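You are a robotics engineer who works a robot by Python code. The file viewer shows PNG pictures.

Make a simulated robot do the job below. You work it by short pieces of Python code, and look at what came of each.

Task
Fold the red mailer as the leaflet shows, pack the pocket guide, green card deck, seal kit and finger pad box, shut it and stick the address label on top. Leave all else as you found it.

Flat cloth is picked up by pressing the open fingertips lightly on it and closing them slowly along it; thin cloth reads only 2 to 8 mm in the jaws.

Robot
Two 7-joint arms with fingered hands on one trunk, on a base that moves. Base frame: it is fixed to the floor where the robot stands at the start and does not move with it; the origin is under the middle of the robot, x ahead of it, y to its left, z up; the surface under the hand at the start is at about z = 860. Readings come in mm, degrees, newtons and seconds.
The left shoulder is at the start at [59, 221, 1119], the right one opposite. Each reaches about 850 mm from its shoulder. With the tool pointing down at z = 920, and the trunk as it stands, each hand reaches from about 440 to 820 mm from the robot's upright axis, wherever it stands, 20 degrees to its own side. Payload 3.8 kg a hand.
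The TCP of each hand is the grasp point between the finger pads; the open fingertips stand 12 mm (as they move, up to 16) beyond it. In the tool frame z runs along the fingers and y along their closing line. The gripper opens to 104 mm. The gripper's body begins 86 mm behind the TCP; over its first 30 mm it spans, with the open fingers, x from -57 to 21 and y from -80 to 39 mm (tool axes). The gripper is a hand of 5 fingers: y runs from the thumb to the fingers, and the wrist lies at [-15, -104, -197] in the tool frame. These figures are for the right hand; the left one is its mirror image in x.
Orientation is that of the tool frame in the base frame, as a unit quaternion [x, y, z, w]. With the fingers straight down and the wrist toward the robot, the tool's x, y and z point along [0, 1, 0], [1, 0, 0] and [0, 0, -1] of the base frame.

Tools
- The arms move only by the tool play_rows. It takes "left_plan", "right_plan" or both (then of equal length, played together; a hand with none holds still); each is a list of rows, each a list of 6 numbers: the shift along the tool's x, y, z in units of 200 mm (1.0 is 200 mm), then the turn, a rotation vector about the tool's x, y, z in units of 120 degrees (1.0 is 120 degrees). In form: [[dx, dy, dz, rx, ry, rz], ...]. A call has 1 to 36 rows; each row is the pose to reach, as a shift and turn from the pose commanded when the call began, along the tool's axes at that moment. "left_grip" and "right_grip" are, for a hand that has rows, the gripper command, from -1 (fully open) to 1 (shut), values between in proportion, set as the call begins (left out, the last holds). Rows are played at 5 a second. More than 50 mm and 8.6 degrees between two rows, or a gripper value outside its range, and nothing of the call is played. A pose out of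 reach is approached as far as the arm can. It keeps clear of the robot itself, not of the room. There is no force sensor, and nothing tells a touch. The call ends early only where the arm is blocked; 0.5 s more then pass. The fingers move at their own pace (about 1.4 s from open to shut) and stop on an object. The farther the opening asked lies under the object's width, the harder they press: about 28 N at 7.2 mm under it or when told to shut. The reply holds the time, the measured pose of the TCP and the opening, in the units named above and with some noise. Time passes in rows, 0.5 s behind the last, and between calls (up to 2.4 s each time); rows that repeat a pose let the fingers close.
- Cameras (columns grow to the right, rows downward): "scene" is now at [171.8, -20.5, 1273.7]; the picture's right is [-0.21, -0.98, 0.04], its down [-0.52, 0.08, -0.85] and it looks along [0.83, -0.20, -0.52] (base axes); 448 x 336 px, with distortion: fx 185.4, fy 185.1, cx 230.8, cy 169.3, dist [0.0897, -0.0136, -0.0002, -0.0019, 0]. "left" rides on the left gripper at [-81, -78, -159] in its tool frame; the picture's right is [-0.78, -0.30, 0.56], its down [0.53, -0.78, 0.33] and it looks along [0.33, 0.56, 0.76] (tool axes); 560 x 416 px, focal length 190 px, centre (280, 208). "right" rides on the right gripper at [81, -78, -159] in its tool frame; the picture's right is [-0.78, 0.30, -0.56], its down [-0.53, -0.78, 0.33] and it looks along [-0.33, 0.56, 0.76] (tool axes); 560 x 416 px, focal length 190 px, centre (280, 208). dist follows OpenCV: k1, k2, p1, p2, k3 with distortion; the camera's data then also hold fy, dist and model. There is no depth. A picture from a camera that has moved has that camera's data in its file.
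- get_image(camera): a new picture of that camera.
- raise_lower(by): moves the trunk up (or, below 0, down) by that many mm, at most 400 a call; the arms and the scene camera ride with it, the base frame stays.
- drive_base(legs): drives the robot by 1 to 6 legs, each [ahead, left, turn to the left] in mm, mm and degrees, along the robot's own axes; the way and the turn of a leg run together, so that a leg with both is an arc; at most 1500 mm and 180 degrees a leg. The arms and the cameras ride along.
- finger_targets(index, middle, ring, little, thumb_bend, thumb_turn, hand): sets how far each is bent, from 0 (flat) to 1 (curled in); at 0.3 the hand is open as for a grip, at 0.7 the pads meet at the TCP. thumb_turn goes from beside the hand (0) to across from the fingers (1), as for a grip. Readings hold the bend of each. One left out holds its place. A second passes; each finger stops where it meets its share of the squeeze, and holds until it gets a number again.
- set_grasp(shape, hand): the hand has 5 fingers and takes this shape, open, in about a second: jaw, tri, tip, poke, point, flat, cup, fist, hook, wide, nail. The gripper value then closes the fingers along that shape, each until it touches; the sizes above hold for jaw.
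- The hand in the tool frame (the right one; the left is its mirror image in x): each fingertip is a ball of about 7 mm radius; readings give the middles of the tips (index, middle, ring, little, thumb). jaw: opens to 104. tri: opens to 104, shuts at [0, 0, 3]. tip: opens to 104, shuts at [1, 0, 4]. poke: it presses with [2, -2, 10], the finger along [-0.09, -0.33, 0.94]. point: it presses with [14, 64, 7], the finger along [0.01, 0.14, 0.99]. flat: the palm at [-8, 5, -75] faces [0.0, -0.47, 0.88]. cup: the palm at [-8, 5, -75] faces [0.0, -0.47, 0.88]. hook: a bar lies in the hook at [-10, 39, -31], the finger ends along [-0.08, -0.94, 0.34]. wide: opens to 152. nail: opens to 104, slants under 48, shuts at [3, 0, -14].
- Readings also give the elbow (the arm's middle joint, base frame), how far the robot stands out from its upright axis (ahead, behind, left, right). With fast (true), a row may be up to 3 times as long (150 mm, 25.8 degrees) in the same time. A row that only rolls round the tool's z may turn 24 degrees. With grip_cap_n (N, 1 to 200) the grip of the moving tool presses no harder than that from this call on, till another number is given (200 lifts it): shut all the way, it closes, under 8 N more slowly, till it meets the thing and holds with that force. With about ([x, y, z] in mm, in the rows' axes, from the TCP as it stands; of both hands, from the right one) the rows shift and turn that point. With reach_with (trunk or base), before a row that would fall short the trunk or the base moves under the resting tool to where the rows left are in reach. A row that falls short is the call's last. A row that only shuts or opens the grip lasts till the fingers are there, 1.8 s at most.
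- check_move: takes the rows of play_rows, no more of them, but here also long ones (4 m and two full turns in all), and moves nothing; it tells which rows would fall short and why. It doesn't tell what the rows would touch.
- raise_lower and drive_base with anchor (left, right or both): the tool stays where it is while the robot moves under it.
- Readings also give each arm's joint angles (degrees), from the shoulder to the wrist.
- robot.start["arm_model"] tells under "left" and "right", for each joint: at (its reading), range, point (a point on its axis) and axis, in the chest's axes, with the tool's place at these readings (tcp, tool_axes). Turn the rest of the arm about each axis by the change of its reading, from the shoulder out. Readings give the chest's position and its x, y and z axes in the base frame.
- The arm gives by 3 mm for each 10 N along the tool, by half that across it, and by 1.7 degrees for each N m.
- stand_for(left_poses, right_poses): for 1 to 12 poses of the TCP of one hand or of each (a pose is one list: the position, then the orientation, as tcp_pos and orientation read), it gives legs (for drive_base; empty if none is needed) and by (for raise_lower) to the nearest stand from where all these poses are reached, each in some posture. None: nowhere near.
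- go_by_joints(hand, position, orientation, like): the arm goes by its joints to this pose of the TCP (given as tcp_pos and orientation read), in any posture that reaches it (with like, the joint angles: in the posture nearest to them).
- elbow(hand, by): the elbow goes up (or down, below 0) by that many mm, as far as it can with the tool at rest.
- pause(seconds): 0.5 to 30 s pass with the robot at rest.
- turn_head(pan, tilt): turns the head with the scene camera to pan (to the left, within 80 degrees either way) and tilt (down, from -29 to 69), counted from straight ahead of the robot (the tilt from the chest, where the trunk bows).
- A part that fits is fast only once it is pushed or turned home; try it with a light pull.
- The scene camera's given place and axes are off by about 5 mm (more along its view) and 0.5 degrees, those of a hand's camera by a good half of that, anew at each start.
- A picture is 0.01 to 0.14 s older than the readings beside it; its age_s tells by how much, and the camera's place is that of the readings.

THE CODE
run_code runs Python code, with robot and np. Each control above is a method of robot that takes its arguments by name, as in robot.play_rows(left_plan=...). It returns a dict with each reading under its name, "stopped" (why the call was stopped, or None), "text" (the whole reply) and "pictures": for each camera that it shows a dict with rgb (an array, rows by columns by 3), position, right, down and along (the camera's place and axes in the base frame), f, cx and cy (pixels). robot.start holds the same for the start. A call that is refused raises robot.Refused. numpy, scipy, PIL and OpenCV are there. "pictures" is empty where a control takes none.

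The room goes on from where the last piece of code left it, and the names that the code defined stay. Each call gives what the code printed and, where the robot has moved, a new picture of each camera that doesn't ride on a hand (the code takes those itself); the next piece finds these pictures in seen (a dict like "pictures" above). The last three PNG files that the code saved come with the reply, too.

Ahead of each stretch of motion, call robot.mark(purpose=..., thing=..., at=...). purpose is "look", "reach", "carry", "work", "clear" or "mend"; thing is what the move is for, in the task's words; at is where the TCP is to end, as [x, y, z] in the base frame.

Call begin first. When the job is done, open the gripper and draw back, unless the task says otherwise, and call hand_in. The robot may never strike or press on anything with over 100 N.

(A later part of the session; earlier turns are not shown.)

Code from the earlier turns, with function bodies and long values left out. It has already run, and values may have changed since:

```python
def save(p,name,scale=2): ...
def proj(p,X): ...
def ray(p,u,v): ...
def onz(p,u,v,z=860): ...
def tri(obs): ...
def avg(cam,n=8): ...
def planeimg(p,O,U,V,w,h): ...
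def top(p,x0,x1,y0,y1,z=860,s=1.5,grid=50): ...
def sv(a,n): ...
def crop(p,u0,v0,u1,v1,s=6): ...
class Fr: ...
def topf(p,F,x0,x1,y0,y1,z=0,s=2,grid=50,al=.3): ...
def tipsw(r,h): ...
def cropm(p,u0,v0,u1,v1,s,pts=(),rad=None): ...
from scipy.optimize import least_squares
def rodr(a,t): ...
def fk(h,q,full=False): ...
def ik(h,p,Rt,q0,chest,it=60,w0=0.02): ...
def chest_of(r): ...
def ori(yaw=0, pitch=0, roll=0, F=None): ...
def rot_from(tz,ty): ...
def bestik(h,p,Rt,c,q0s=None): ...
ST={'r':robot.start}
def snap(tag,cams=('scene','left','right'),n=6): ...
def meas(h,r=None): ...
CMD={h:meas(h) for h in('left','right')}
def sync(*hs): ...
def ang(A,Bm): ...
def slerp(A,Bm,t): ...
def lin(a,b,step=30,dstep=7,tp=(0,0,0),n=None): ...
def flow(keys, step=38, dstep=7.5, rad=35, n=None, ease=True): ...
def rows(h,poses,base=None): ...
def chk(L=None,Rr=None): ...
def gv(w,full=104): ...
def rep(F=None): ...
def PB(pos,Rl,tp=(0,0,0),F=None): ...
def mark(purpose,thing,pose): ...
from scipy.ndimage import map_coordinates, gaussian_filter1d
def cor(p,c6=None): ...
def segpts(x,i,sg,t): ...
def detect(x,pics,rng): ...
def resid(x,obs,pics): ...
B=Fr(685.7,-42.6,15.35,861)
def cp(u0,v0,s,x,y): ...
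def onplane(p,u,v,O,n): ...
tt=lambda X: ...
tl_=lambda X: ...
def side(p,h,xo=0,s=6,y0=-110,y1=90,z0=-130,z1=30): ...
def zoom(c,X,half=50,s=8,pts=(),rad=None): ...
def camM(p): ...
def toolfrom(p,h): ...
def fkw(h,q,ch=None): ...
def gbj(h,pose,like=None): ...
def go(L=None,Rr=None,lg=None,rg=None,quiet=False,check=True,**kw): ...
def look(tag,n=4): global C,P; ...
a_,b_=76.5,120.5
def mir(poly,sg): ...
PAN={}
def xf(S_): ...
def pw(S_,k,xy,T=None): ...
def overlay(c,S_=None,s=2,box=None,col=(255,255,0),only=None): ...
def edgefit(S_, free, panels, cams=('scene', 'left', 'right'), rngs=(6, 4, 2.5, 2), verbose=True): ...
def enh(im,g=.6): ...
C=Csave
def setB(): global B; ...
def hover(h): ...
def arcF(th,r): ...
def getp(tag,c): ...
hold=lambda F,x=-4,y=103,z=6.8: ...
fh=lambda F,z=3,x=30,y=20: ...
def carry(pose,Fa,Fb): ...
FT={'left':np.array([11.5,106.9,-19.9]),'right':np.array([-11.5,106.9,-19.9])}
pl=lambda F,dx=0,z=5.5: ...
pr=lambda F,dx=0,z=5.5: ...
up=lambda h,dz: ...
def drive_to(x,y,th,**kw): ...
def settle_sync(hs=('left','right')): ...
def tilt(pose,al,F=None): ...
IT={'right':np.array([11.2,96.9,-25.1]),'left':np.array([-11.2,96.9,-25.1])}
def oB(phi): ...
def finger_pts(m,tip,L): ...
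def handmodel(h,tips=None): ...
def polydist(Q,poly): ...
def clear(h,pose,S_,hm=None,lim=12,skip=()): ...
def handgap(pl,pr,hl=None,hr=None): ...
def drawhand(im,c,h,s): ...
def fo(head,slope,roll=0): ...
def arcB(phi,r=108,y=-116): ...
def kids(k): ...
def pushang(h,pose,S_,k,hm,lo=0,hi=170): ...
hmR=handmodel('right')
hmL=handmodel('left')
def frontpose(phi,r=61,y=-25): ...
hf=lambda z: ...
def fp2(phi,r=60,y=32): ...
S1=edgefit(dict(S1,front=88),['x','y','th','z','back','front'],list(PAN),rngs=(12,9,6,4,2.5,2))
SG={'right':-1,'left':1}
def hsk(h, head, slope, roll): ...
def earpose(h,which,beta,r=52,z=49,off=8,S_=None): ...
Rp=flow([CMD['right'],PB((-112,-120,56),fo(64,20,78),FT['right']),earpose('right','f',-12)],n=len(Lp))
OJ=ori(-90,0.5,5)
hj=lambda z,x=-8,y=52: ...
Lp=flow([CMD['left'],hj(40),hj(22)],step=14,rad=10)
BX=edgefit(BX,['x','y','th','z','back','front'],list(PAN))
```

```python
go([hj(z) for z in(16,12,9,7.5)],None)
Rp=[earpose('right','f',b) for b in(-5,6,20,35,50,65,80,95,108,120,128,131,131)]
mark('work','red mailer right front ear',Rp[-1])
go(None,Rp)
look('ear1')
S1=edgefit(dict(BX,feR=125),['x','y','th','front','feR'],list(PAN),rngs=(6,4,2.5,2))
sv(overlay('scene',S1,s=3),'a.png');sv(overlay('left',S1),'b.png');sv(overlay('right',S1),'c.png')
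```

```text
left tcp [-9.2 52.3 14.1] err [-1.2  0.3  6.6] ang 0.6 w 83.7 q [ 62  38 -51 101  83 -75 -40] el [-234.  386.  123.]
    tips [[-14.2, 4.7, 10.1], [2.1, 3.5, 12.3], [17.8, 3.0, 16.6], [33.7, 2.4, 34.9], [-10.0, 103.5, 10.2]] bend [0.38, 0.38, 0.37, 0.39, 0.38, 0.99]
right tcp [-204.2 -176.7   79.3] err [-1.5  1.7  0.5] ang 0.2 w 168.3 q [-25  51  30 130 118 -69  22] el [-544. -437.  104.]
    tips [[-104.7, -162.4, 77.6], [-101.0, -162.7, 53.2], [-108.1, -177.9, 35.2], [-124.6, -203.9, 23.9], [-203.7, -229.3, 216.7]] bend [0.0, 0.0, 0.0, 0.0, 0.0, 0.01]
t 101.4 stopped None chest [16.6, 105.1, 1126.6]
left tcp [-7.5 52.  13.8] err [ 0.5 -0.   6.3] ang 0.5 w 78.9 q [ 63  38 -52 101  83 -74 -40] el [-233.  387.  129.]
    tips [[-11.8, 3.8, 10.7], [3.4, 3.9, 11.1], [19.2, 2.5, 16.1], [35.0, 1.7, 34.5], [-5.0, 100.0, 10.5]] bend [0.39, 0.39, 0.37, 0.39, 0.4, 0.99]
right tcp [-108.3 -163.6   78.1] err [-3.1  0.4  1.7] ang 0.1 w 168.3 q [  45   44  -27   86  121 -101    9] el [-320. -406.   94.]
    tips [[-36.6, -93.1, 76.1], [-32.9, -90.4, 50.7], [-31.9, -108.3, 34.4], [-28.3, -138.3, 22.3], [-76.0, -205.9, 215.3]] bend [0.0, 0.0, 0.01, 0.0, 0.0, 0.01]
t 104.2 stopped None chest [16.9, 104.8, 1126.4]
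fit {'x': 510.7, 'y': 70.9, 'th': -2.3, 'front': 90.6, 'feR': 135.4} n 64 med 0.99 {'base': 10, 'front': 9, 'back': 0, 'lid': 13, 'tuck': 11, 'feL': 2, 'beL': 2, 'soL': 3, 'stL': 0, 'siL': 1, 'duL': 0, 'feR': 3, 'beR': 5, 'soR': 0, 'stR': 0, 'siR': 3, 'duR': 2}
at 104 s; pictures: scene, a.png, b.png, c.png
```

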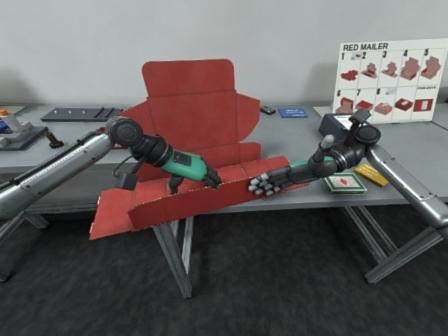

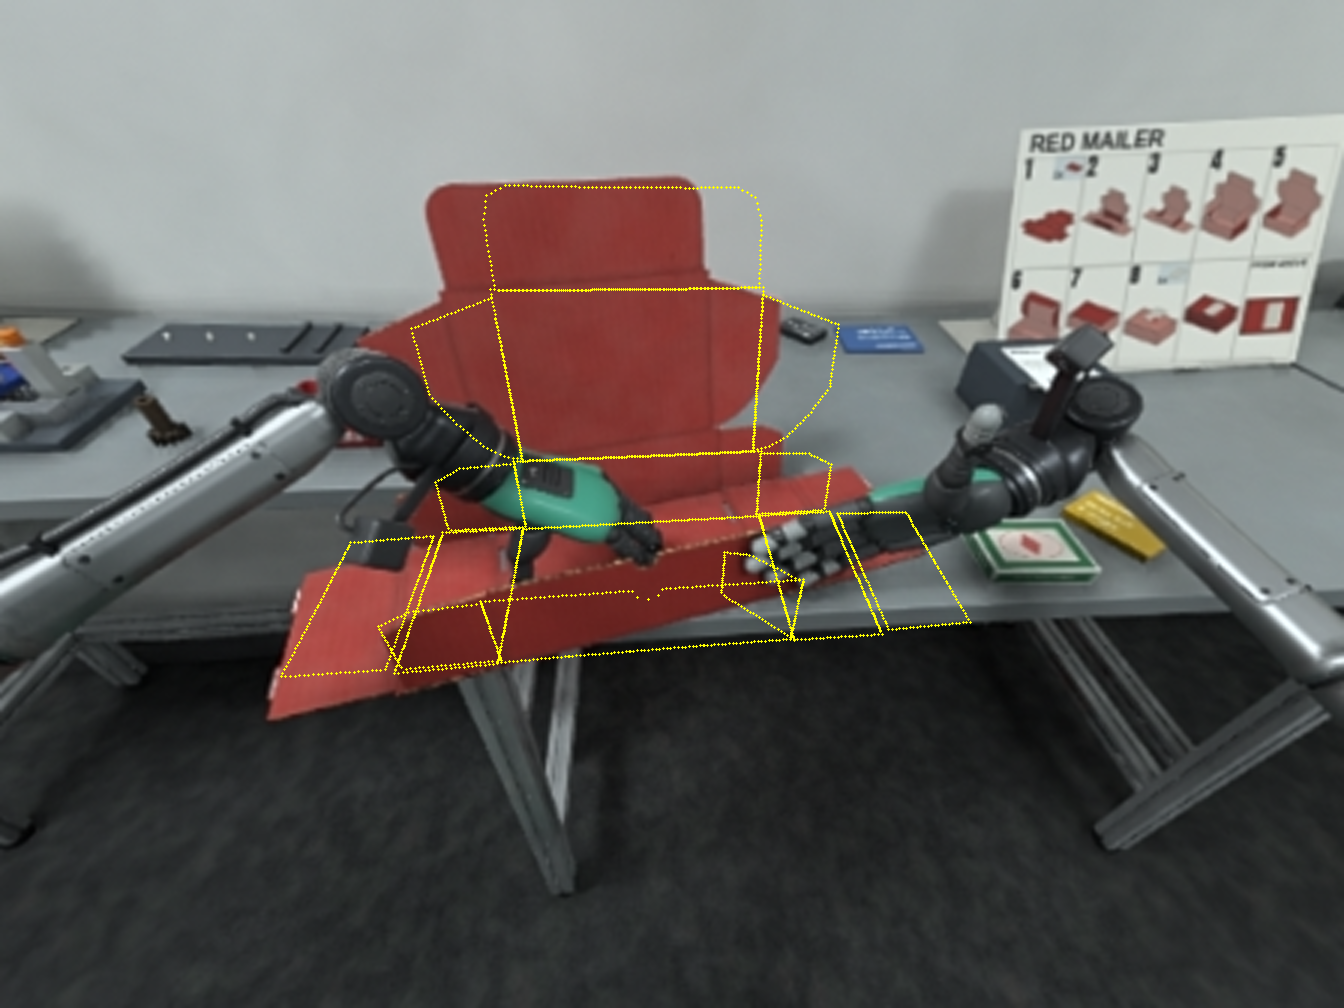

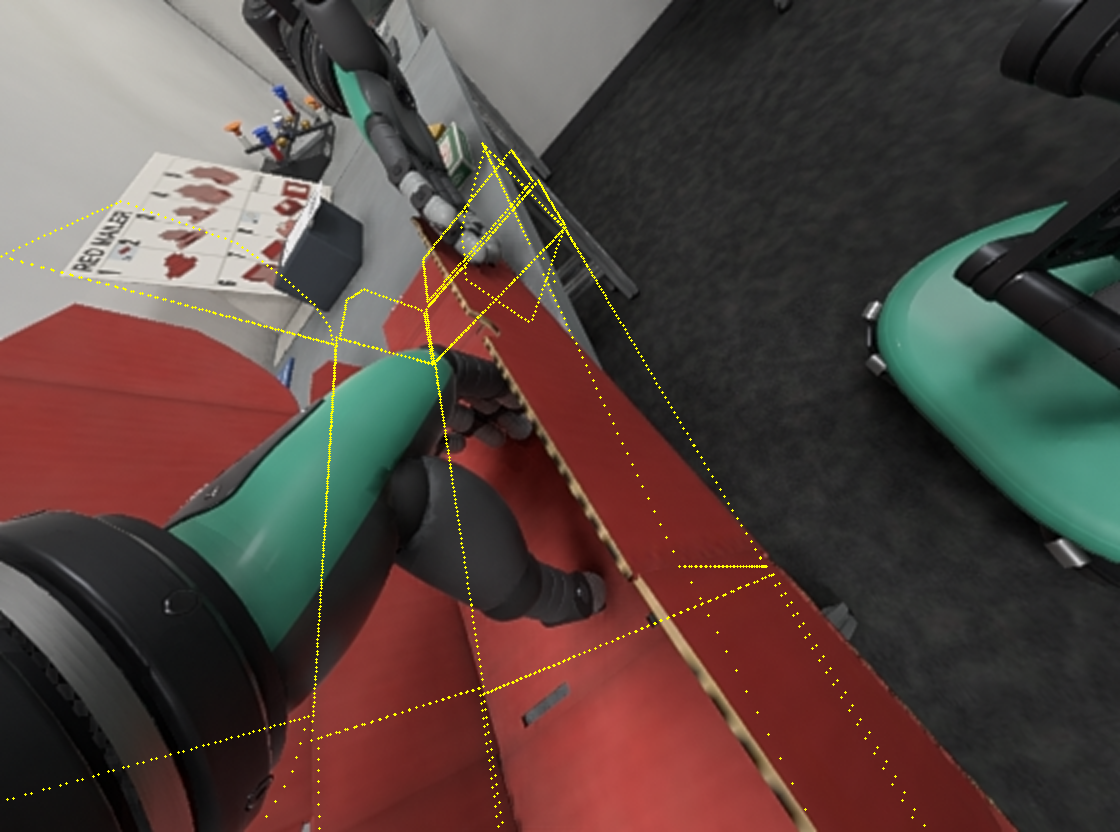

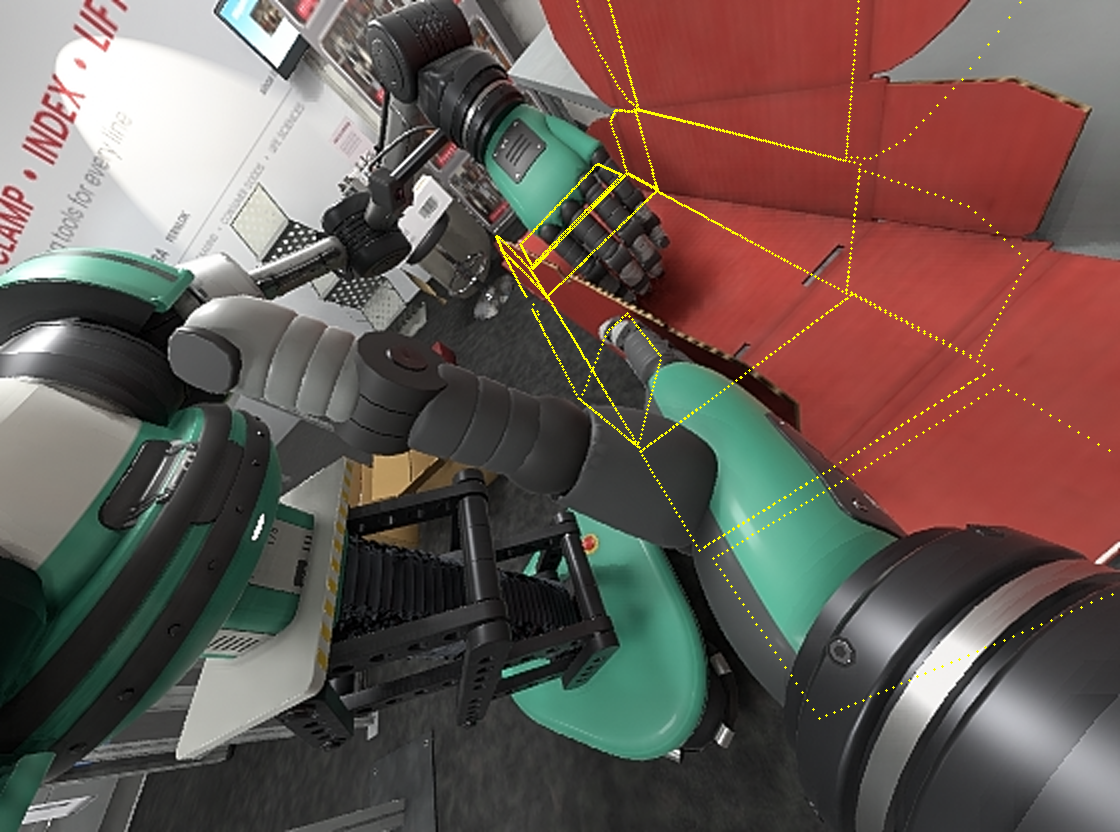

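```python
def ptfit(S_,free,obs,w=.02):
    x0=np.array([S_[f] for f in free])
    def f(x):
        S2=dict(S_,**dict(zip(free,x)));T=xf(S2)
        return np.concatenate([proj(C[c],pw(S2,k,xy,T))-np.array(uv) for c,k,xy,uv in obs]+[(x-x0)*w])
    s=least_squares(f,x0,loss='soft_l1'); S2=dict(S_,**dict(zip(free,map(float,s.x))))
    print('pts',{k:round(S2[k],1) for k in free},np.round(s.fun[:2*len(obs)],1)); return S2
s3=lambda x,y:(x/3-.33,y/3-.33); s2=lambda x,y:(x/2-.25,y/2-.25)
S1=ptfit(dict(BX,th=12),['x','y','th','back'],[('scene','siL',(-70.8,275.8),s3(268,719)),('scene','siR',(70.8,-275.8),s3(851,467)),('scene','lid',(300.3,-109.5),s3(708,271)),('scene','siL',(70.8,275.8),s3(305,575))])
S1=edgefit(dict(S1,front=103,feR=5),['x','y','th','back','front','feR'],list(PAN),rngs=(9,6,4,2.5,2))
sv(overlay('scene',S1,s=3),'a.png');sv(overlay('left',S1),'b.png');sv(overlay('right',S1),'c.png')
```

```text
pts {'x': 532.8, 'y': 84.2, 'th': 9.8, 'back': 79.6} [-0.   0.2 -0.5  0.4  0.1 -0.3  0.3 -0.2]
fit {'x': 532.3, 'y': 82.9, 'th': 10.2, 'back': 79.2, 'front': 118.6, 'feR': 15.6} n 282 med 0.24 {'base': 35, 'front': 39, 'back': 0, 'lid': 5, 'tuck': 31, 'feL': 5, 'beL': 8, 'soL': 5, 'stL': 0, 'siL': 14, 'duL': 16, 'feR': 4, 'beR': 37, 'soR': 7, 'stR': 2, 'siR': 36, 'duR': 38}
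at 104 s; pictures: a.png, b.png, c.png
```

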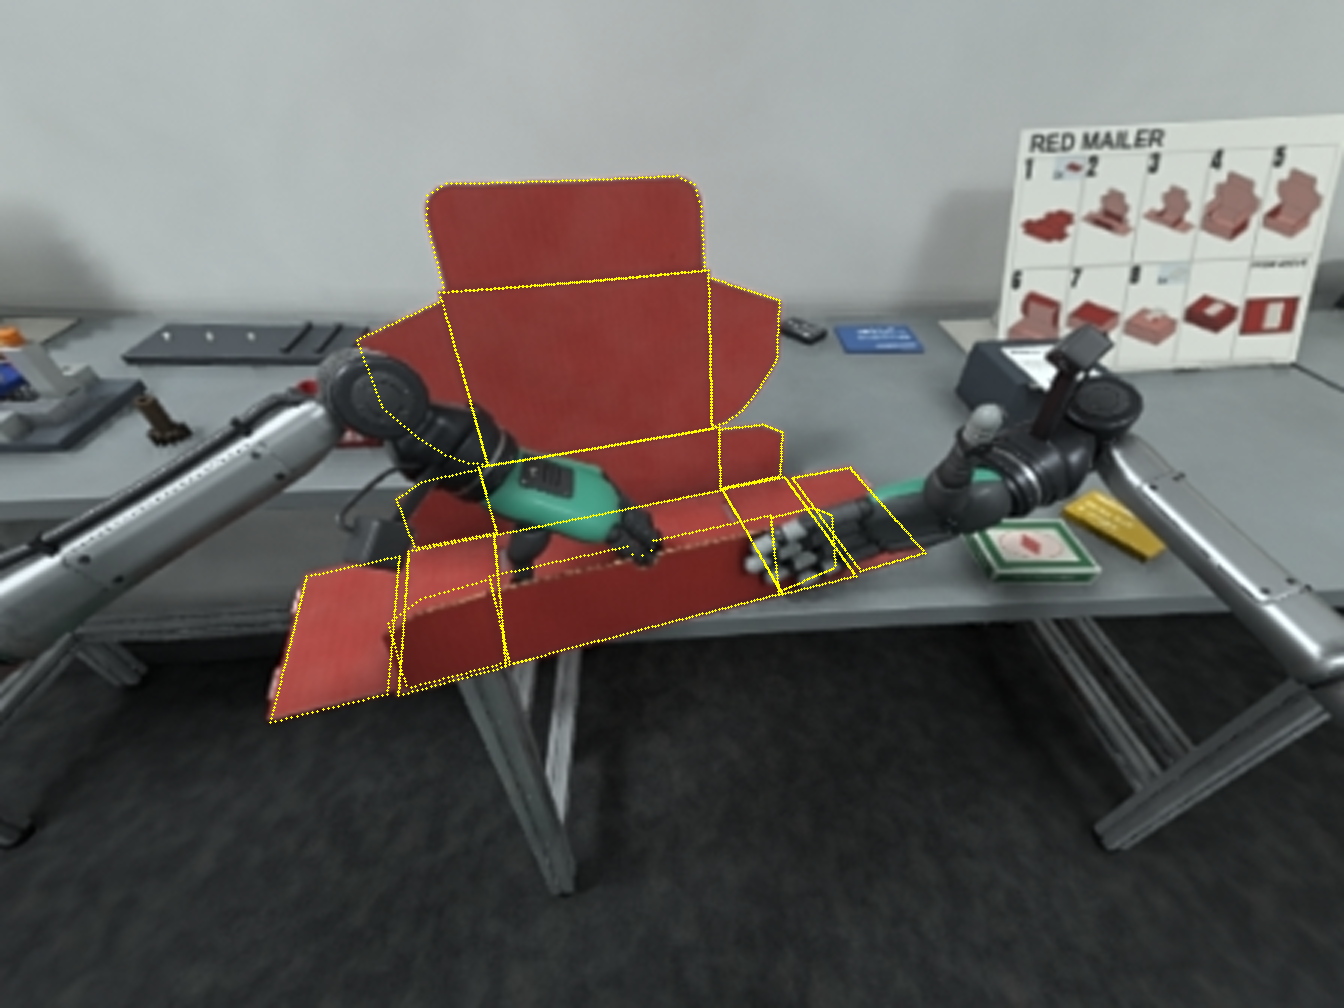

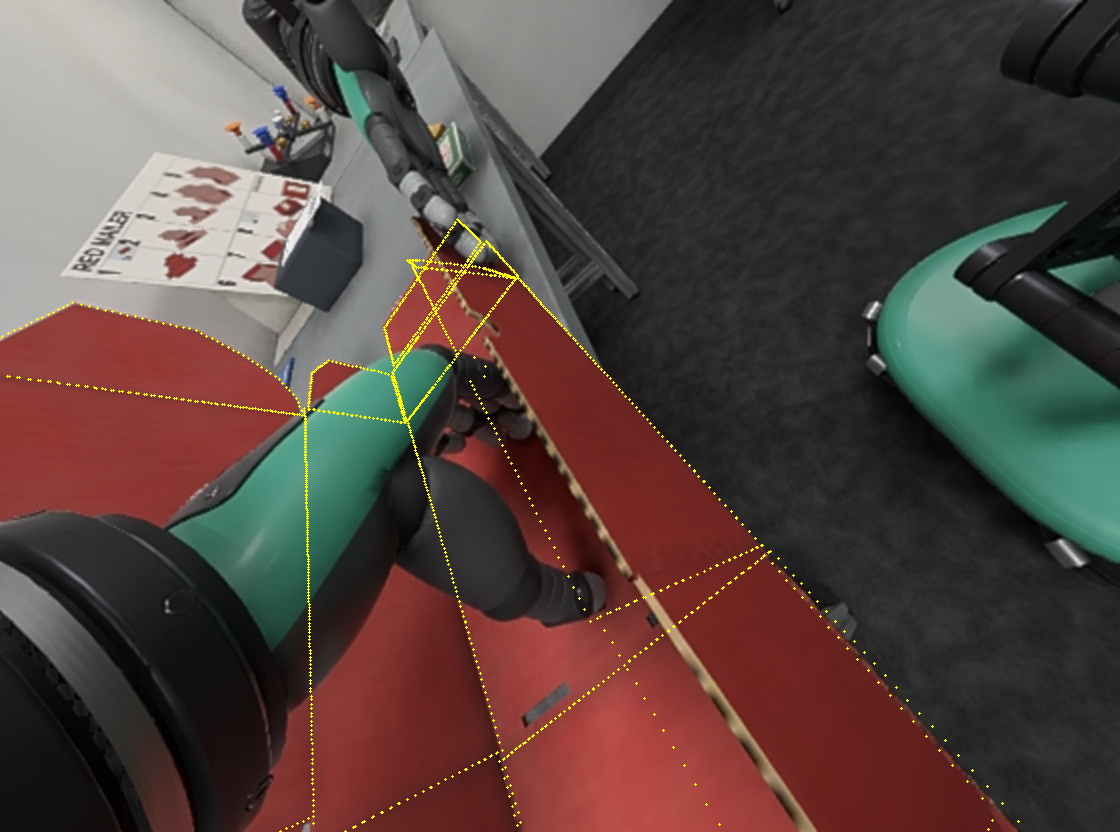

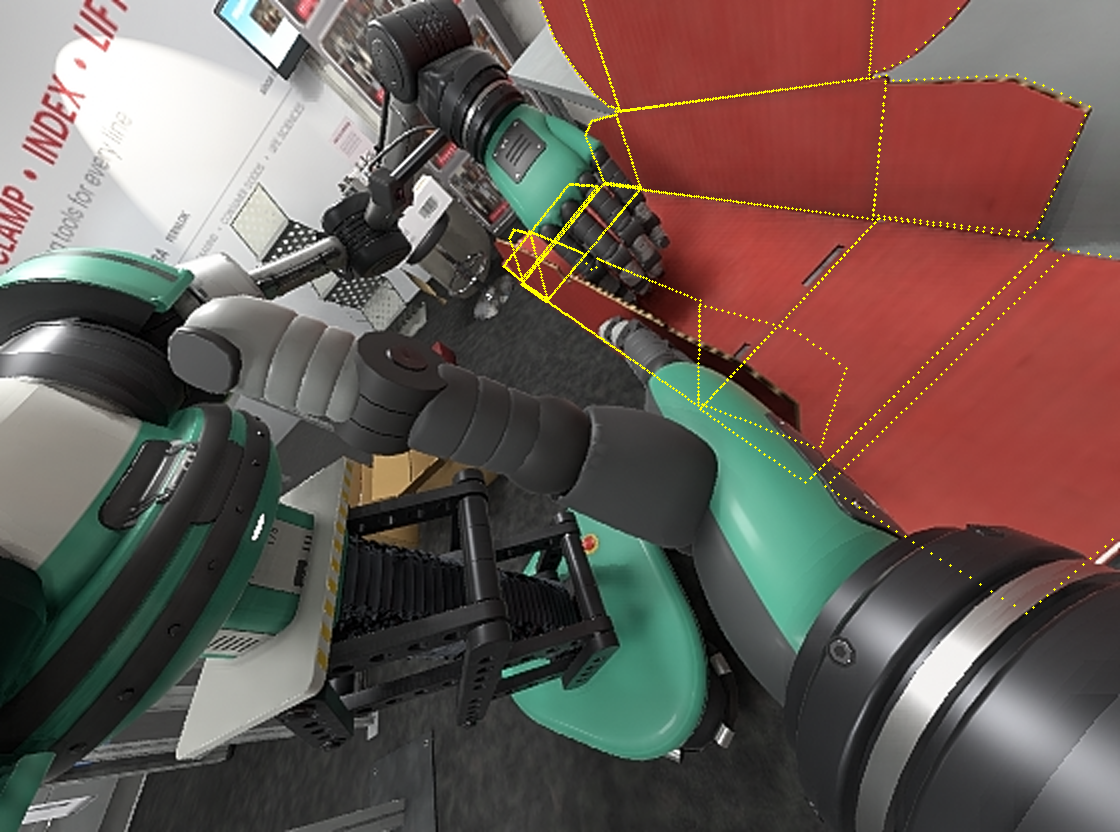

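```python
TT=2.6
def isfree(k,A,Bq):
    m=(A+Bq)/2; e=(Bq-A)/np.linalg.norm(Bq-A)
    for c in [k]+[c for c in PAN if PAN[c][0]==k]:
        par,hp,ax,poly=PAN[c]
        if par is None: continue
        ax2=np.array(ax[:2],float)
        if abs(e@ax2)>.99 and abs((m-hp)@[-ax2[1],ax2[0]])<.6: return False
    return True
def edgefit(S_,free,panels=None,cams=('scene','left','right'),rngs=(6,4,2.5,2),verbose=True,pw_=10):
    S_=dict(S_); panels=panels or list(PAN)
    for rng in rngs:
        T=xf(S_); ob=[]
        for c in cams:
            p=C[c]; im=p['rgb'].astype(float); rd=im[...,0]-.5*(im[...,1]+im[...,2]); red=rd/(im[...,0]+20)
            for k in panels:
                poly=np.array(PAN[k][3]+PAN[k][3][:1],float); cen=poly[:-1].mean(0)
                camloc=(p['position']-T[k][1])@T[k][0]
                for A,Bq in zip(poly[:-1],poly[1:]):
                    Ls=np.linalg.norm(A-Bq)
                    if Ls<25: continue
                    fr=isfree(k,A,Bq)
                    e=(Bq-A)/Ls; n2=np.array([-e[1],e[0]]); n2*=np.sign(n2@(A-cen))
                    for t in np.linspace(5,Ls-5,max(2,int(Ls/8))):
                        xy=A+e*t; zf=0 if camloc[2]>-TT/2 else -TT
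                        X=pw(S_,k,np.array([[*xy,zf],[*(xy+e),zf],[*(xy+n2),zf]]),T)
                        if (X[0]-p['position'])@p['along']<30: continue
                        uv=proj(p,X); tv=uv[1]-uv[0]; tv/=np.linalg.norm(tv); nv=np.array([-tv[1],tv[0]]); nv*=np.sign(nv@(uv[2]-uv[0]))
                        s=np.arange(-rng-1.5,rng+1.51,.25); pts=uv[0]+s[:,None]*nv
                        if pts.min()<2 or pts[:,0].max()>im.shape[1]-3 or pts[:,1].max()>im.shape[0]-3: continue
                        sam=lambda A_:np.mean([map_coordinates(A_,(pts+d*tv)[:,::-1].T,order=1) for d in(-2,-1,0,1,2)],0)
                        pr=sam(red)
                        if pr[0]<.4: continue
                        g=sam(im[...,1])
                        if pr[-1]<.15 and g[-1]>45:
                            pr=sam(rd); hv=(pr[:3].mean()+pr[-3:].mean())/2; m=np.argmax(pr<hv)
                            if m==0: continue
                            s0=s[m-1]+.25*(pr[m-1]-hv)/(pr[m-1]-pr[m]); ob.append((c,k,np.r_[xy,zf],uv[0]+s0*nv,nv))
                        elif fr and pr[-1]>.4 and (camloc[:2]-xy)@n2>0:
                            g=gaussian_filter1d(g,2); m=np.argmax(g)
                            if g[m]-max(g[0],g[-1])>10 and pr[m]>.15: ob.append((c,k,np.r_[xy,-TT/2],uv[0]+s[m]*nv,nv))
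        grp={}
        for c,k,xy,uv,nv in ob: grp.setdefault((c,k),[]).append(np.r_[xy,uv,nv])
        grp={g:np.array(v) for g,v in grp.items()}
        x0=np.array([S_[f] for f in free])
        def f(x):
            S2=dict(S_,**dict(zip(free,x)));T=xf(S2)
            return np.concatenate([((proj(C[c],pw(S2,k,v[:,:3],T))-v[:,3:5])*v[:,5:]).sum(1)/.5 for (c,k),v in grp.items()]+[(x-x0)/pw_])
        s=least_squares(f,x0,loss='cauchy'); S_.update(zip(free,map(float,s.x)))
    if verbose: print('fit',{k:round(S_[k],1) for k in free},'n',len(ob),'med %.2f'%(np.median(np.abs(s.fun))*.5),{k:sum(1 for o in ob if o[1]==k) for k in panels if k in free})
    return S_
S1=edgefit(dict(S1,front=104,feR=5),['x','y','th','back','front','feR'])
sv(overlay('left',S1),'b.png');sv(overlay('right',S1),'c.png')
BX=dict(S1);setB();rep()
```

```text
fit {'x': 532.3, 'y': 82.9, 'th': 10.3, 'back': 79.2, 'front': 102.3, 'feR': 1.8} n 379 med 0.31 {'front': 86, 'back': 1, 'feR': 7}
left tcp [-23.2  46.3  13.8] err [ 0.5 -0.1  6.3] ang 0.5 w 78.9 q [ 63  38 -52 101  83 -74 -40] el [-173.  422.  129.]
    tips [[-37.6, 0.2, 10.7], [-22.7, -3.0, 11.1], [-7.5, -7.7, 16.1], [7.8, -11.8, 34.5], [-10.6, 92.8, 10.5]] bend [0.39, 0.39, 0.37, 0.39, 0.4, 0.99]
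right tcp [-167.4 -143.    78.1] err [-2.9  1.   1.7] ang 0.1 w 168.3 q [  45   44  -27   86  121 -101    9] el [-425. -335.   94.]
    tips [[-82.4, -89.3, 76.1], [-78.2, -87.4, 50.7], [-81.0, -105.2, 34.4], [-83.8, -135.2, 22.3], [-144.8, -191.2, 215.3]] bend [0.0, 0.0, 0.01, 0.0, 0.0, 0.01]
t 104.2 stopped None chest [16.9, 104.8, 1126.4]
at 104 s; pictures: b.png, c.png
```

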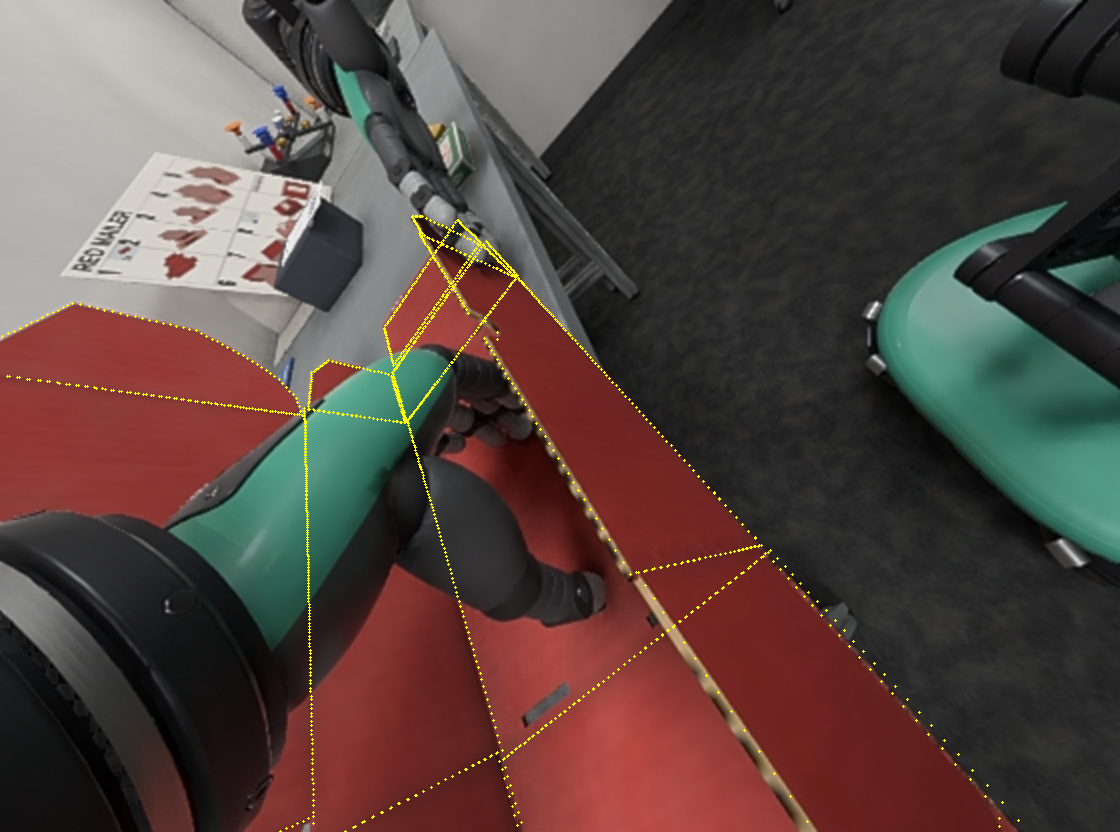

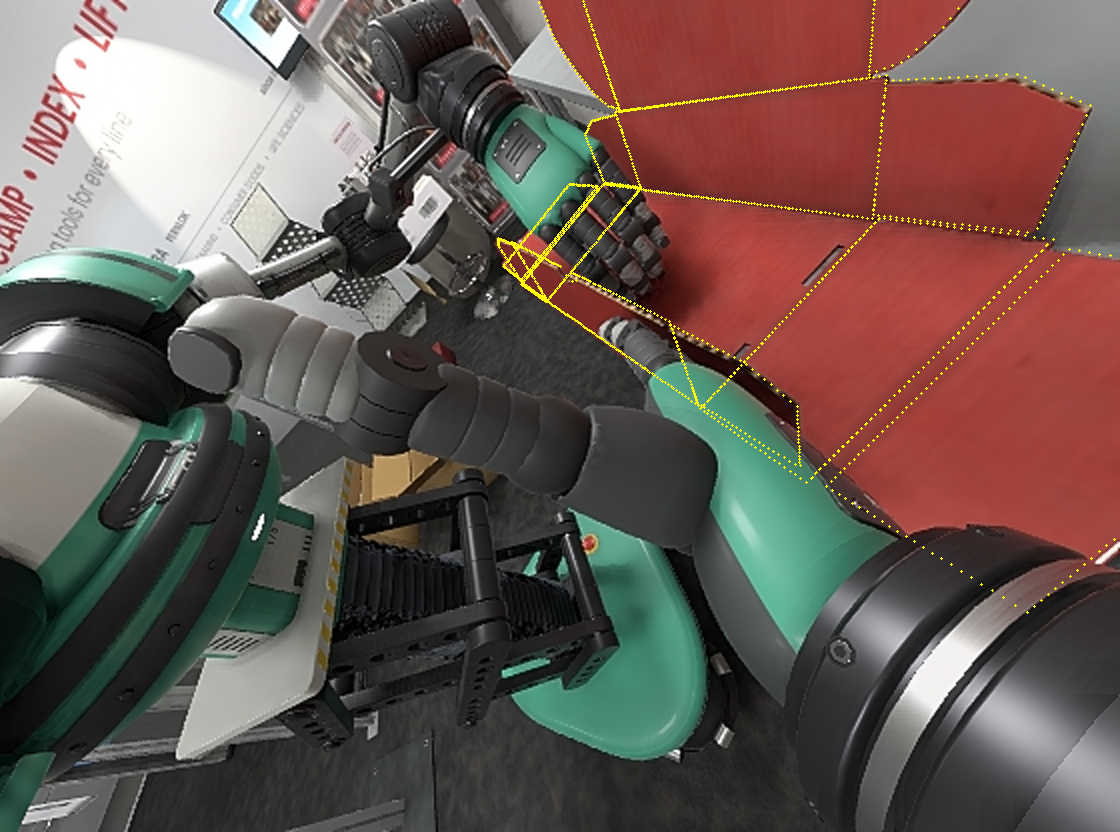

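```python
def touchpose(h,S_,k,ang_,Rm,ref,X,nrm,hm,gap=0):
    # slide the hand along nrm until it just touches panel k set at ang_
    T=xf(dict(S_,**{k:ang_}))[k]; Xs,r,nm=hm; p=X-Rm@ref; best=None
    for s in np.arange(40,-30,-.5):
        Q=(p+nrm*s+Xs@Rm.T-T[1])@T[0]; d=polydist(Q,PAN[k][3])-r-.5; i=np.argmin(d)
        if d[i]<gap: return (p+nrm*s,Rm),(nm[i],Q[i,:2].round().tolist())
    return (p,Rm),None
def earpose(h,which,beta,S_=None,hm=None,info=False,z0=13,z1=20):
    S_=S_ or BX; sg=SG[h]; k=('fe' if which=='f' else 'be')+('R' if h=='right' else 'L'); hm=hm or handmodel(h)
    f=np.clip(beta/130,0,1); z=z0+(z1-z0)*f
    if which=='f':
        O=hsk(h,np.interp(beta,[0,60,130],[68,85,112]),24,0); r=np.interp(beta,[0,40,70,130],[43,46,52,58]); ref=FT[h]; xs=-(a_+z)
    else:
        O=hsk(h,np.interp(beta,[0,60,130],[92,88,66]),24,0); r=np.interp(beta,[0,50,80,130],[55,58,62,58]); xs=a_+z
        w=np.clip((beta-45)/40,0,1); ref=IT[h]*(1-w)+FT[h]*w
    S2=dict(S_,**{k:beta}); T=xf(S2)[k]
    X=pw(S2,k,[xs,sg*(117.5+r),-9.]); X[2]=max(X[2],860+z) if which=='f' else 860+z+6
    n=-T[0][:,2].copy(); n[2]=0; n/=np.linalg.norm(n)
    p,inf=touchpose(h,S_,k,beta,B.R@O,ref,X,n,hm)
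    return (p,inf) if info else p
S0=dict(BX,front=91,feR=0)
for wh,k in(('f','feR'),('b','beR')):
    for b in(-14,0,20,40,60,80,100,115,131):
        p,inf=earpose('right',wh,b,S0,hmR,True)
        print(wh,b,B.l(p[0]+p[1]@FT['right']).round(),inf,clear('right',p,dict(S0,feR=85 if wh=='b' else 0),hmR,7,skip=(k,)))
e0=earpose('right','f',-16,S0,hmR)
Rp=flow([CMD['right'],(CMD['right'][0]+B.d([-30,-8,0]),CMD['right'][1]),PB((-122,-150,35),fo(72,24,25),FT['right']),e0],rad=20,step=30)
print([clear('right',p,S0,hmR,5) for p in Rp])
chk(None,Rp+[earpose('right','f',b,S0,hmR) for b in(0,60,131)])
```

```text
f -14 [-114. -152.   15.] ('ring3', [-91.0, -173.0]) {}
f 0 [-101. -160.   15.] ('ring3', [-91.0, -177.0]) {}
f 20 [ -80. -166.   16.] ('ring3', [-92.0, -182.0]) {'soR': ('middle3', 7)}
f 40 [ -58. -162.   16.] ('ring3', [-94.0, -185.0]) {}
f 60 [ -37. -150.   17.] ('ring3', [-95.0, -190.0]) {}
f 80 [ -26. -136.   18.] ('middle3', [-93.0, -170.0]) {}
f 100 [ -20. -117.   19.] ('middle3', [-94.0, -172.0]) {}
f 115 [ -21. -102.   20.] ('middle3', [-95.0, -173.0]) {}
f 131 [-26. -87.  21.] ('middle3', [-96.0, -175.0]) {}
b -14 [ 130. -155.   17.] ('index2', [109.0, -192.0]) {}
b 0 [ 113. -161.   17.] ('index2', [104.0, -187.0]) {}
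b 20 [  93. -163.   18.] ('index3', [93.0, -175.0]) {}
b 40 [  73. -157.   19.] ('index3', [90.0, -176.0]) {}
b 60 [  48. -149.   21.] ('index3', [88.0, -187.0]) {}
b 80 [  24. -137.   23.] ('middle3', [87.0, -176.0]) {}
b 100 [  20. -116.   24.] ('middle3', [87.0, -177.0]) {'feR': ('index3', -5)}
b 115 [  23. -101.   25.] ('middle3', [89.0, -176.0]) {'feR': ('index2', -8)}
b 131 [ 31. -87.  26.] ('middle3', [91.0, -175.0]) {'feR': ('index1', -8)}
[{'front': ('middle3', 3), 'feR': ('ring3', 4)}, {}, {}, {}, {}, {}, {}, {}, {}, {}, {}, {}, {}]
CHECK right hand would fall short: row 16 (row 16: the arm is stretched; short by 17.0 mm and 6.0 degrees; the last pose is in reach with the trunk moved by -150.0 mm; with reach_with the robot looks for a place from which the rows are in reach)
right fingertips at the last pose, as now bent (base frame): [[507.0, -29.0, 884.0], [521.0, -7.0, 881.0], [545.0, -5.0, 882.0], [576.0, -12.0, 888.0], [509.0, -211.0, 904.0]]
at 104 s; pictures: scene
```

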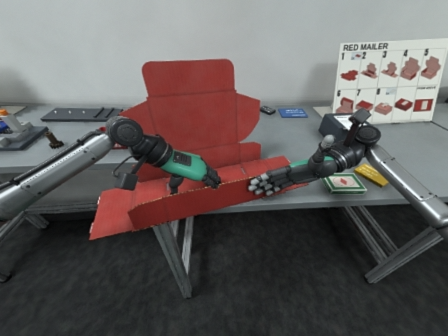

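```python
def earpose(h,which,beta,S_=None,hm=None,info=False,dh=0):
    S_=S_ or BX; sg=SG[h]; k=('fe' if which=='f' else 'be')+('R' if h=='right' else 'L'); hm=hm or handmodel(h)
    if which=='f':
        ro=np.interp(beta,[25,120],[0,68]); O=hsk(h,np.interp(beta,[0,60,130],[68,80,92])+dh,26,ro); r=np.interp(beta,[0,40,70,130],[43,46,54,57]); ref=FT[h]
        z=13+28*np.sin(np.radians(ro)); xs=-(a_+z)
    else:
        ro=np.interp(beta,[10,105],[15,72]); O=hsk(h,np.interp(beta,[0,60,130],[90,86,72])+dh,26,ro); r=np.interp(beta,[0,50,80,130],[55,58,60,58])
        w=np.clip((beta-45)/40,0,1); ref=IT[h]*(1-w)+FT[h]*w; z=13+28*np.sin(np.radians(ro))+(1-w)*(3+22*np.sin(np.radians(ro))); xs=a_+z
    S2=dict(S_,**{k:beta}); T=xf(S2)[k]
    X=pw(S2,k,[xs,sg*(117.5+r),-9.]); X[2]=862+z
    n=-T[0][:,2].copy(); n[2]=0; n/=np.linalg.norm(n)
    p,inf=touchpose(h,S_,k,beta,B.R@O,ref,X,n,hm)
    return (p,inf) if info else p
for wh,k in(('f','feR'),('b','beR')):
    for b in(-14,0,20,40,60,80,100,115,131):
        p,inf=earpose('right',wh,b,S0,hmR,True)
        print(wh,b,B.l(p[0]+p[1]@FT['right']).round(),inf,clear('right',p,dict(S0,feR=85 if wh=='b' else 0),hmR,7,skip=(k,)))
e0=earpose('right','f',-14,S0,hmR)
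Rp=flow([CMD['right'],(CMD['right'][0]+B.d([-30,-8,0]),CMD['right'][1]),PB((-120,-145,35),fo(72,25,25),FT['right']),e0],rad=20,step=30)
chk(None,Rp+[earpose('right','f',b,S0,hmR) for b in(0,60,131)])
mark('mend','red mailer right front ear',earpose('right','f',131,S0,hmR))
go(None,Rp+[earpose('right','f',b,S0,hmR) for b in(-6,2,11,20,30,39,47,52)])
look('ear2')
S1=edgefit(dict(BX,front=94,feR=45),['x','y','th','back','front','feR'],rngs=(9,6,4,2.5,2))
sv(overlay('scene',S1,s=3),'a.png');sv(overlay('left',S1),'b.png');sv(overlay('right',S1),'c.png')
```

```text
f -14 [-114. -152.   15.] ('ring3', [-92.0, -173.0]) {}
f 0 [-101. -160.   15.] ('ring3', [-92.0, -177.0]) {}
f 20 [ -79. -166.   15.] ('ring3', [-92.0, -182.0]) {'soR': ('middle3', 6)}
f 40 [ -55. -160.   20.] ('ring3', [-94.0, -186.0]) {}
f 60 [ -36. -151.   27.] ('middle3', [-102.0, -168.0]) {}
f 80 [ -24. -136.   33.] ('middle3', [-108.0, -171.0]) {}
f 100 [ -19. -118.   38.] ('index3', [-134.0, -156.0]) {}
f 115 [ -19. -106.   40.] ('index3', [-139.0, -161.0]) {}
f 131 [-22. -92.  41.] ('index3', [-140.0, -165.0]) {}
b -14 [ 133. -158.   23.] ('index2', [122.0, -192.0]) {}
b 0 [ 115. -164.   23.] ('index2', [116.0, -187.0]) {}
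b 20 [  95. -167.   26.] ('index3', [110.0, -174.0]) {}
b 40 [  76. -163.   31.] ('index3', [116.0, -175.0]) {}
b 60 [  52. -156.   35.] ('index3', [119.0, -183.0]) {}
b 80 [  29. -139.   39.] ('index3', [122.0, -192.0]) {}
b 100 [  25. -117.   41.] ('middle3', [106.0, -176.0]) {}
b 115 [  27. -102.   42.] ('middle3', [107.0, -175.0]) {}
b 131 [ 34. -87.  42.] ('middle3', [108.0, -175.0]) {}
CHECK every row is in reach
right fingertips at the last pose, as now bent (base frame): [[514.0, -15.0, 926.0], [524.0, -12.0, 902.0], [533.0, -29.0, 887.0], [544.0, -58.0, 878.0], [461.0, -132.0, 1056.0]]
left tcp [-23.3  46.2  13.7] err [ 0.4 -0.2  6.2] ang 0.5 w 79.0 q [ 63  38 -52 101  83 -74 -40] el [-168.  425.  128.]
    tips [[-37.7, 0.1, 10.6], [-22.8, -3.1, 11.0], [-7.6, -7.8, 16.0], [7.7, -11.9, 34.4], [-10.7, 92.7, 10.4]] bend [0.39, 0.39, 0.37, 0.39, 0.4, 0.99]
right tcp [-101.3 -238.7  -13.2] err [-1.1  0.7  1.7] ang 0.4 w 168.3 q [ 47  42 -22  75 100 -98 -60] el [-412. -330.   96.]
    tips [[-68.6, -157.3, 36.0], [-46.2, -154.6, 24.9], [-28.3, -171.7, 21.6], [-14.7, -201.0, 22.1], [-199.9, -274.3, 90.6]] bend [0.0, 0.01, 0.0, 0.0, 0.0, 0.01]
t 109.2 stopped None chest [16.3, 103.6, 1125.9]
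fit {'x': 532.7, 'y': 83.0, 'th': 10.0, 'back': 78.9, 'front': 90.3, 'feR': 52.6} n 514 med 0.33 {'front': 112, 'back': 4, 'feR': 21}
at 109 s; pictures: scene, a.png, b.png, c.png
```

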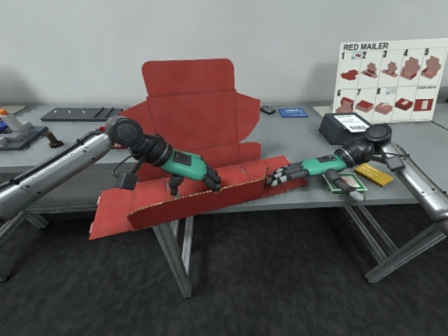

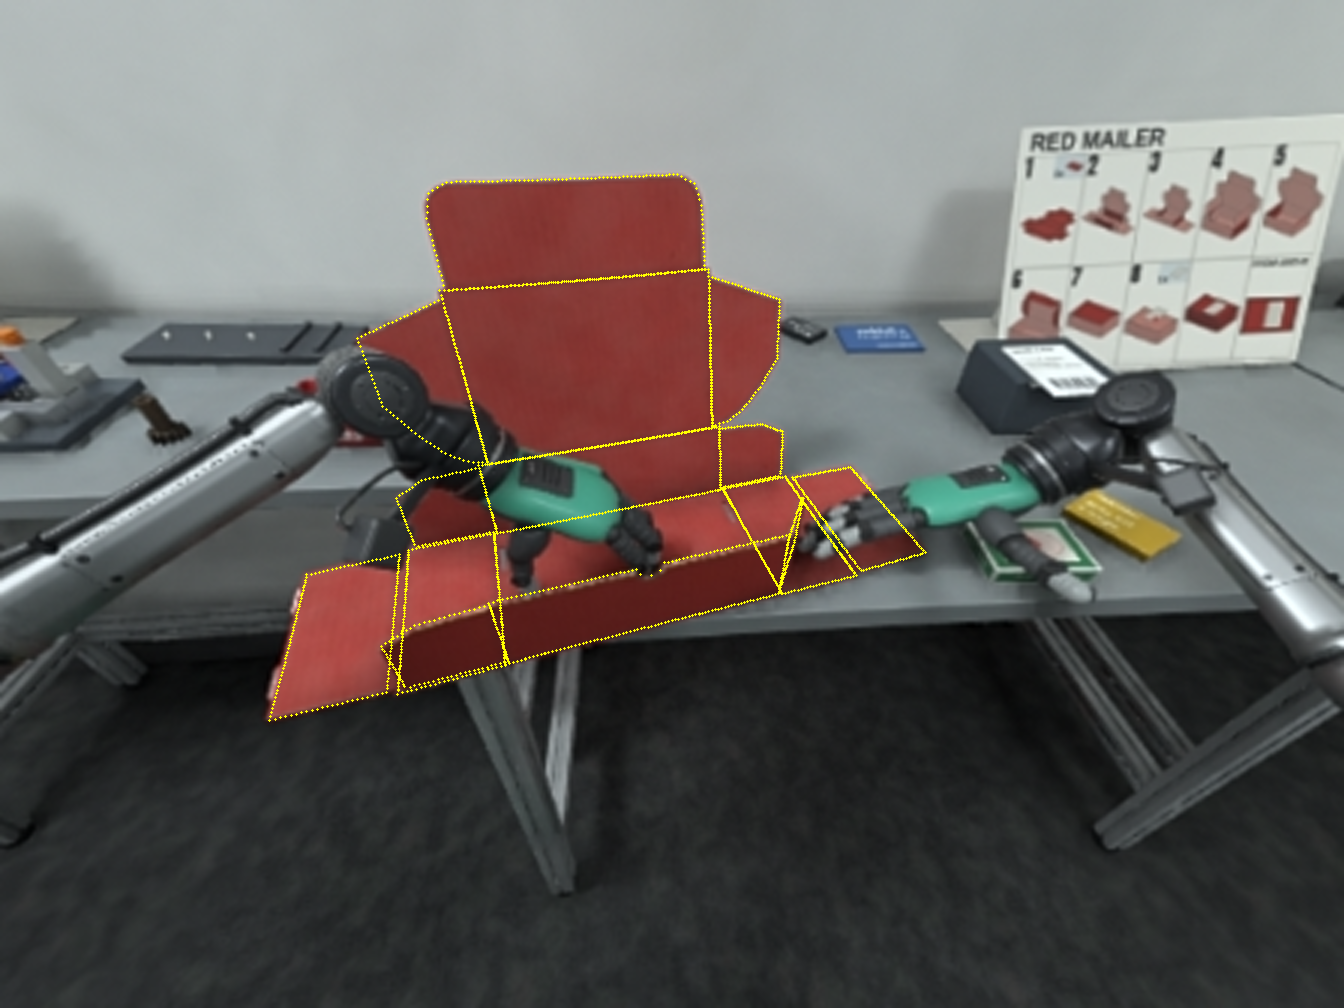

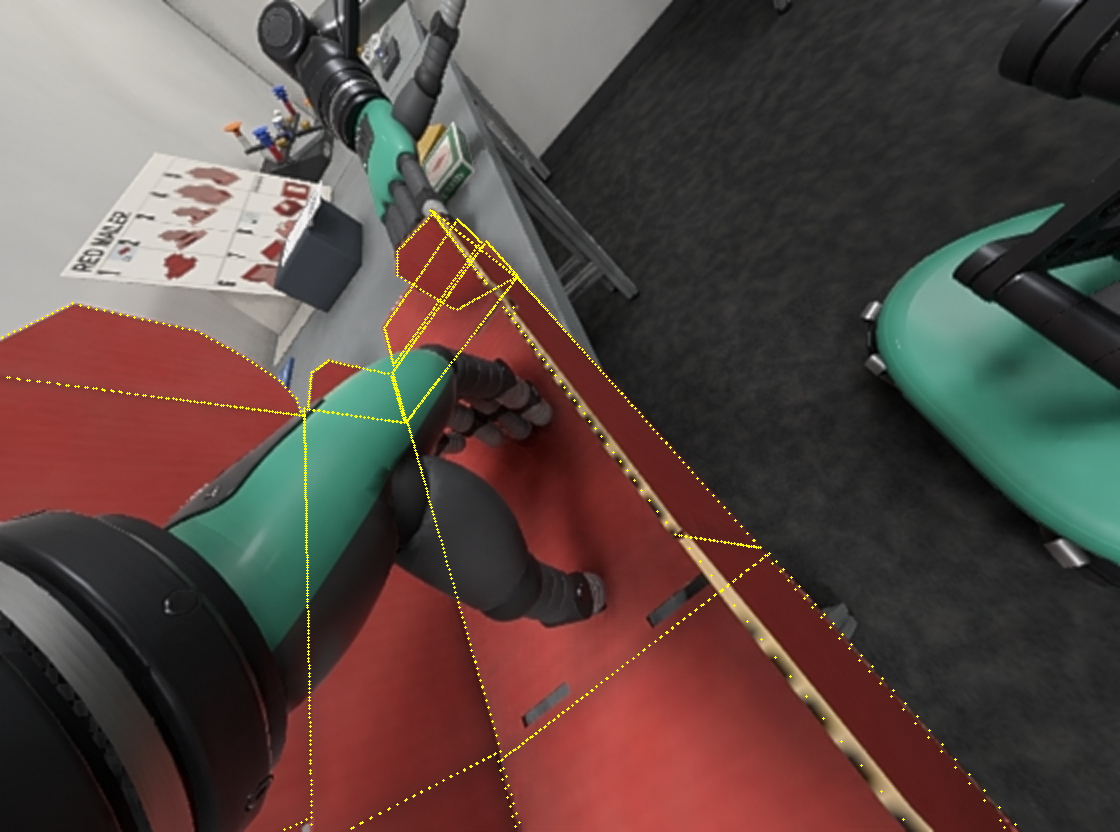

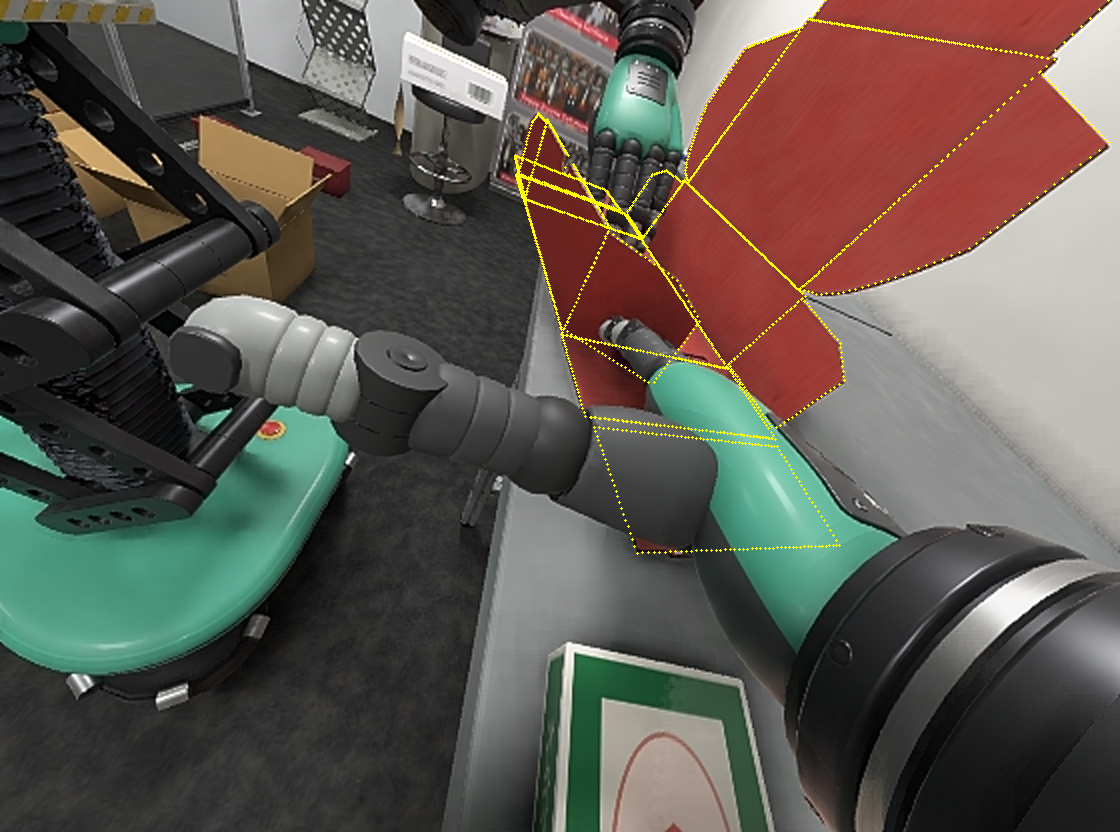

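```python
BX=dict(S1);setB();S0=dict(BX,front=90.5,feR=0)
Rp=[earpose('right','f',b,S0,hmR) for b in(58,68,78,88,98,108,118,126,132,134,133,124,110,95)]
OP=fo(55,38,0)
pr=lambda F,dx=0,z=6.5: PB((79+dx,-216,z),OP,FT['right'],F)
R2=flow([Rp[-1],PB((-10,-165,42),fo(80,28,40),FT['right']),PB((60,-220,40),fo(62,35,8),FT['right']),pr(B,11,22),pr(B,11,10)],rad=20,step=32,ease=False)
print([clear('right',p,dict(S0,feR=88),hmR,5) for p in R2])
mark('work','red mailer right front ear',Rp[9])
go(None,Rp+R2+[pr(B,10,6.5)])
look('ear3')
S1=edgefit(dict(BX,feR=85),['x','y','th','back','front','feR'],rngs=(9,6,4,2.5,2))
sv(overlay('scene',S1,s=3),'a.png');sv(overlay('left',S1),'b.png');sv(overlay('right',S1),'c.png')
```

```text
[{}, {}, {}, {}, {}, {}, {'table': ('middle3', 2)}]
Traceback (most recent call last):
  File "code58", line 9, in <module>
    go(None,Rp+R2+[pr(B,10,6.5)])
    ~~^^^^^^^^^^^^^^^^^^^^^^^^^^^
  File "code19", line 15, in go
    r=robot.play_rows(**a); ST['r']=r
Refused: row 14 steps farther than a row can; nothing moved
at 109 s; pictures: scene
```

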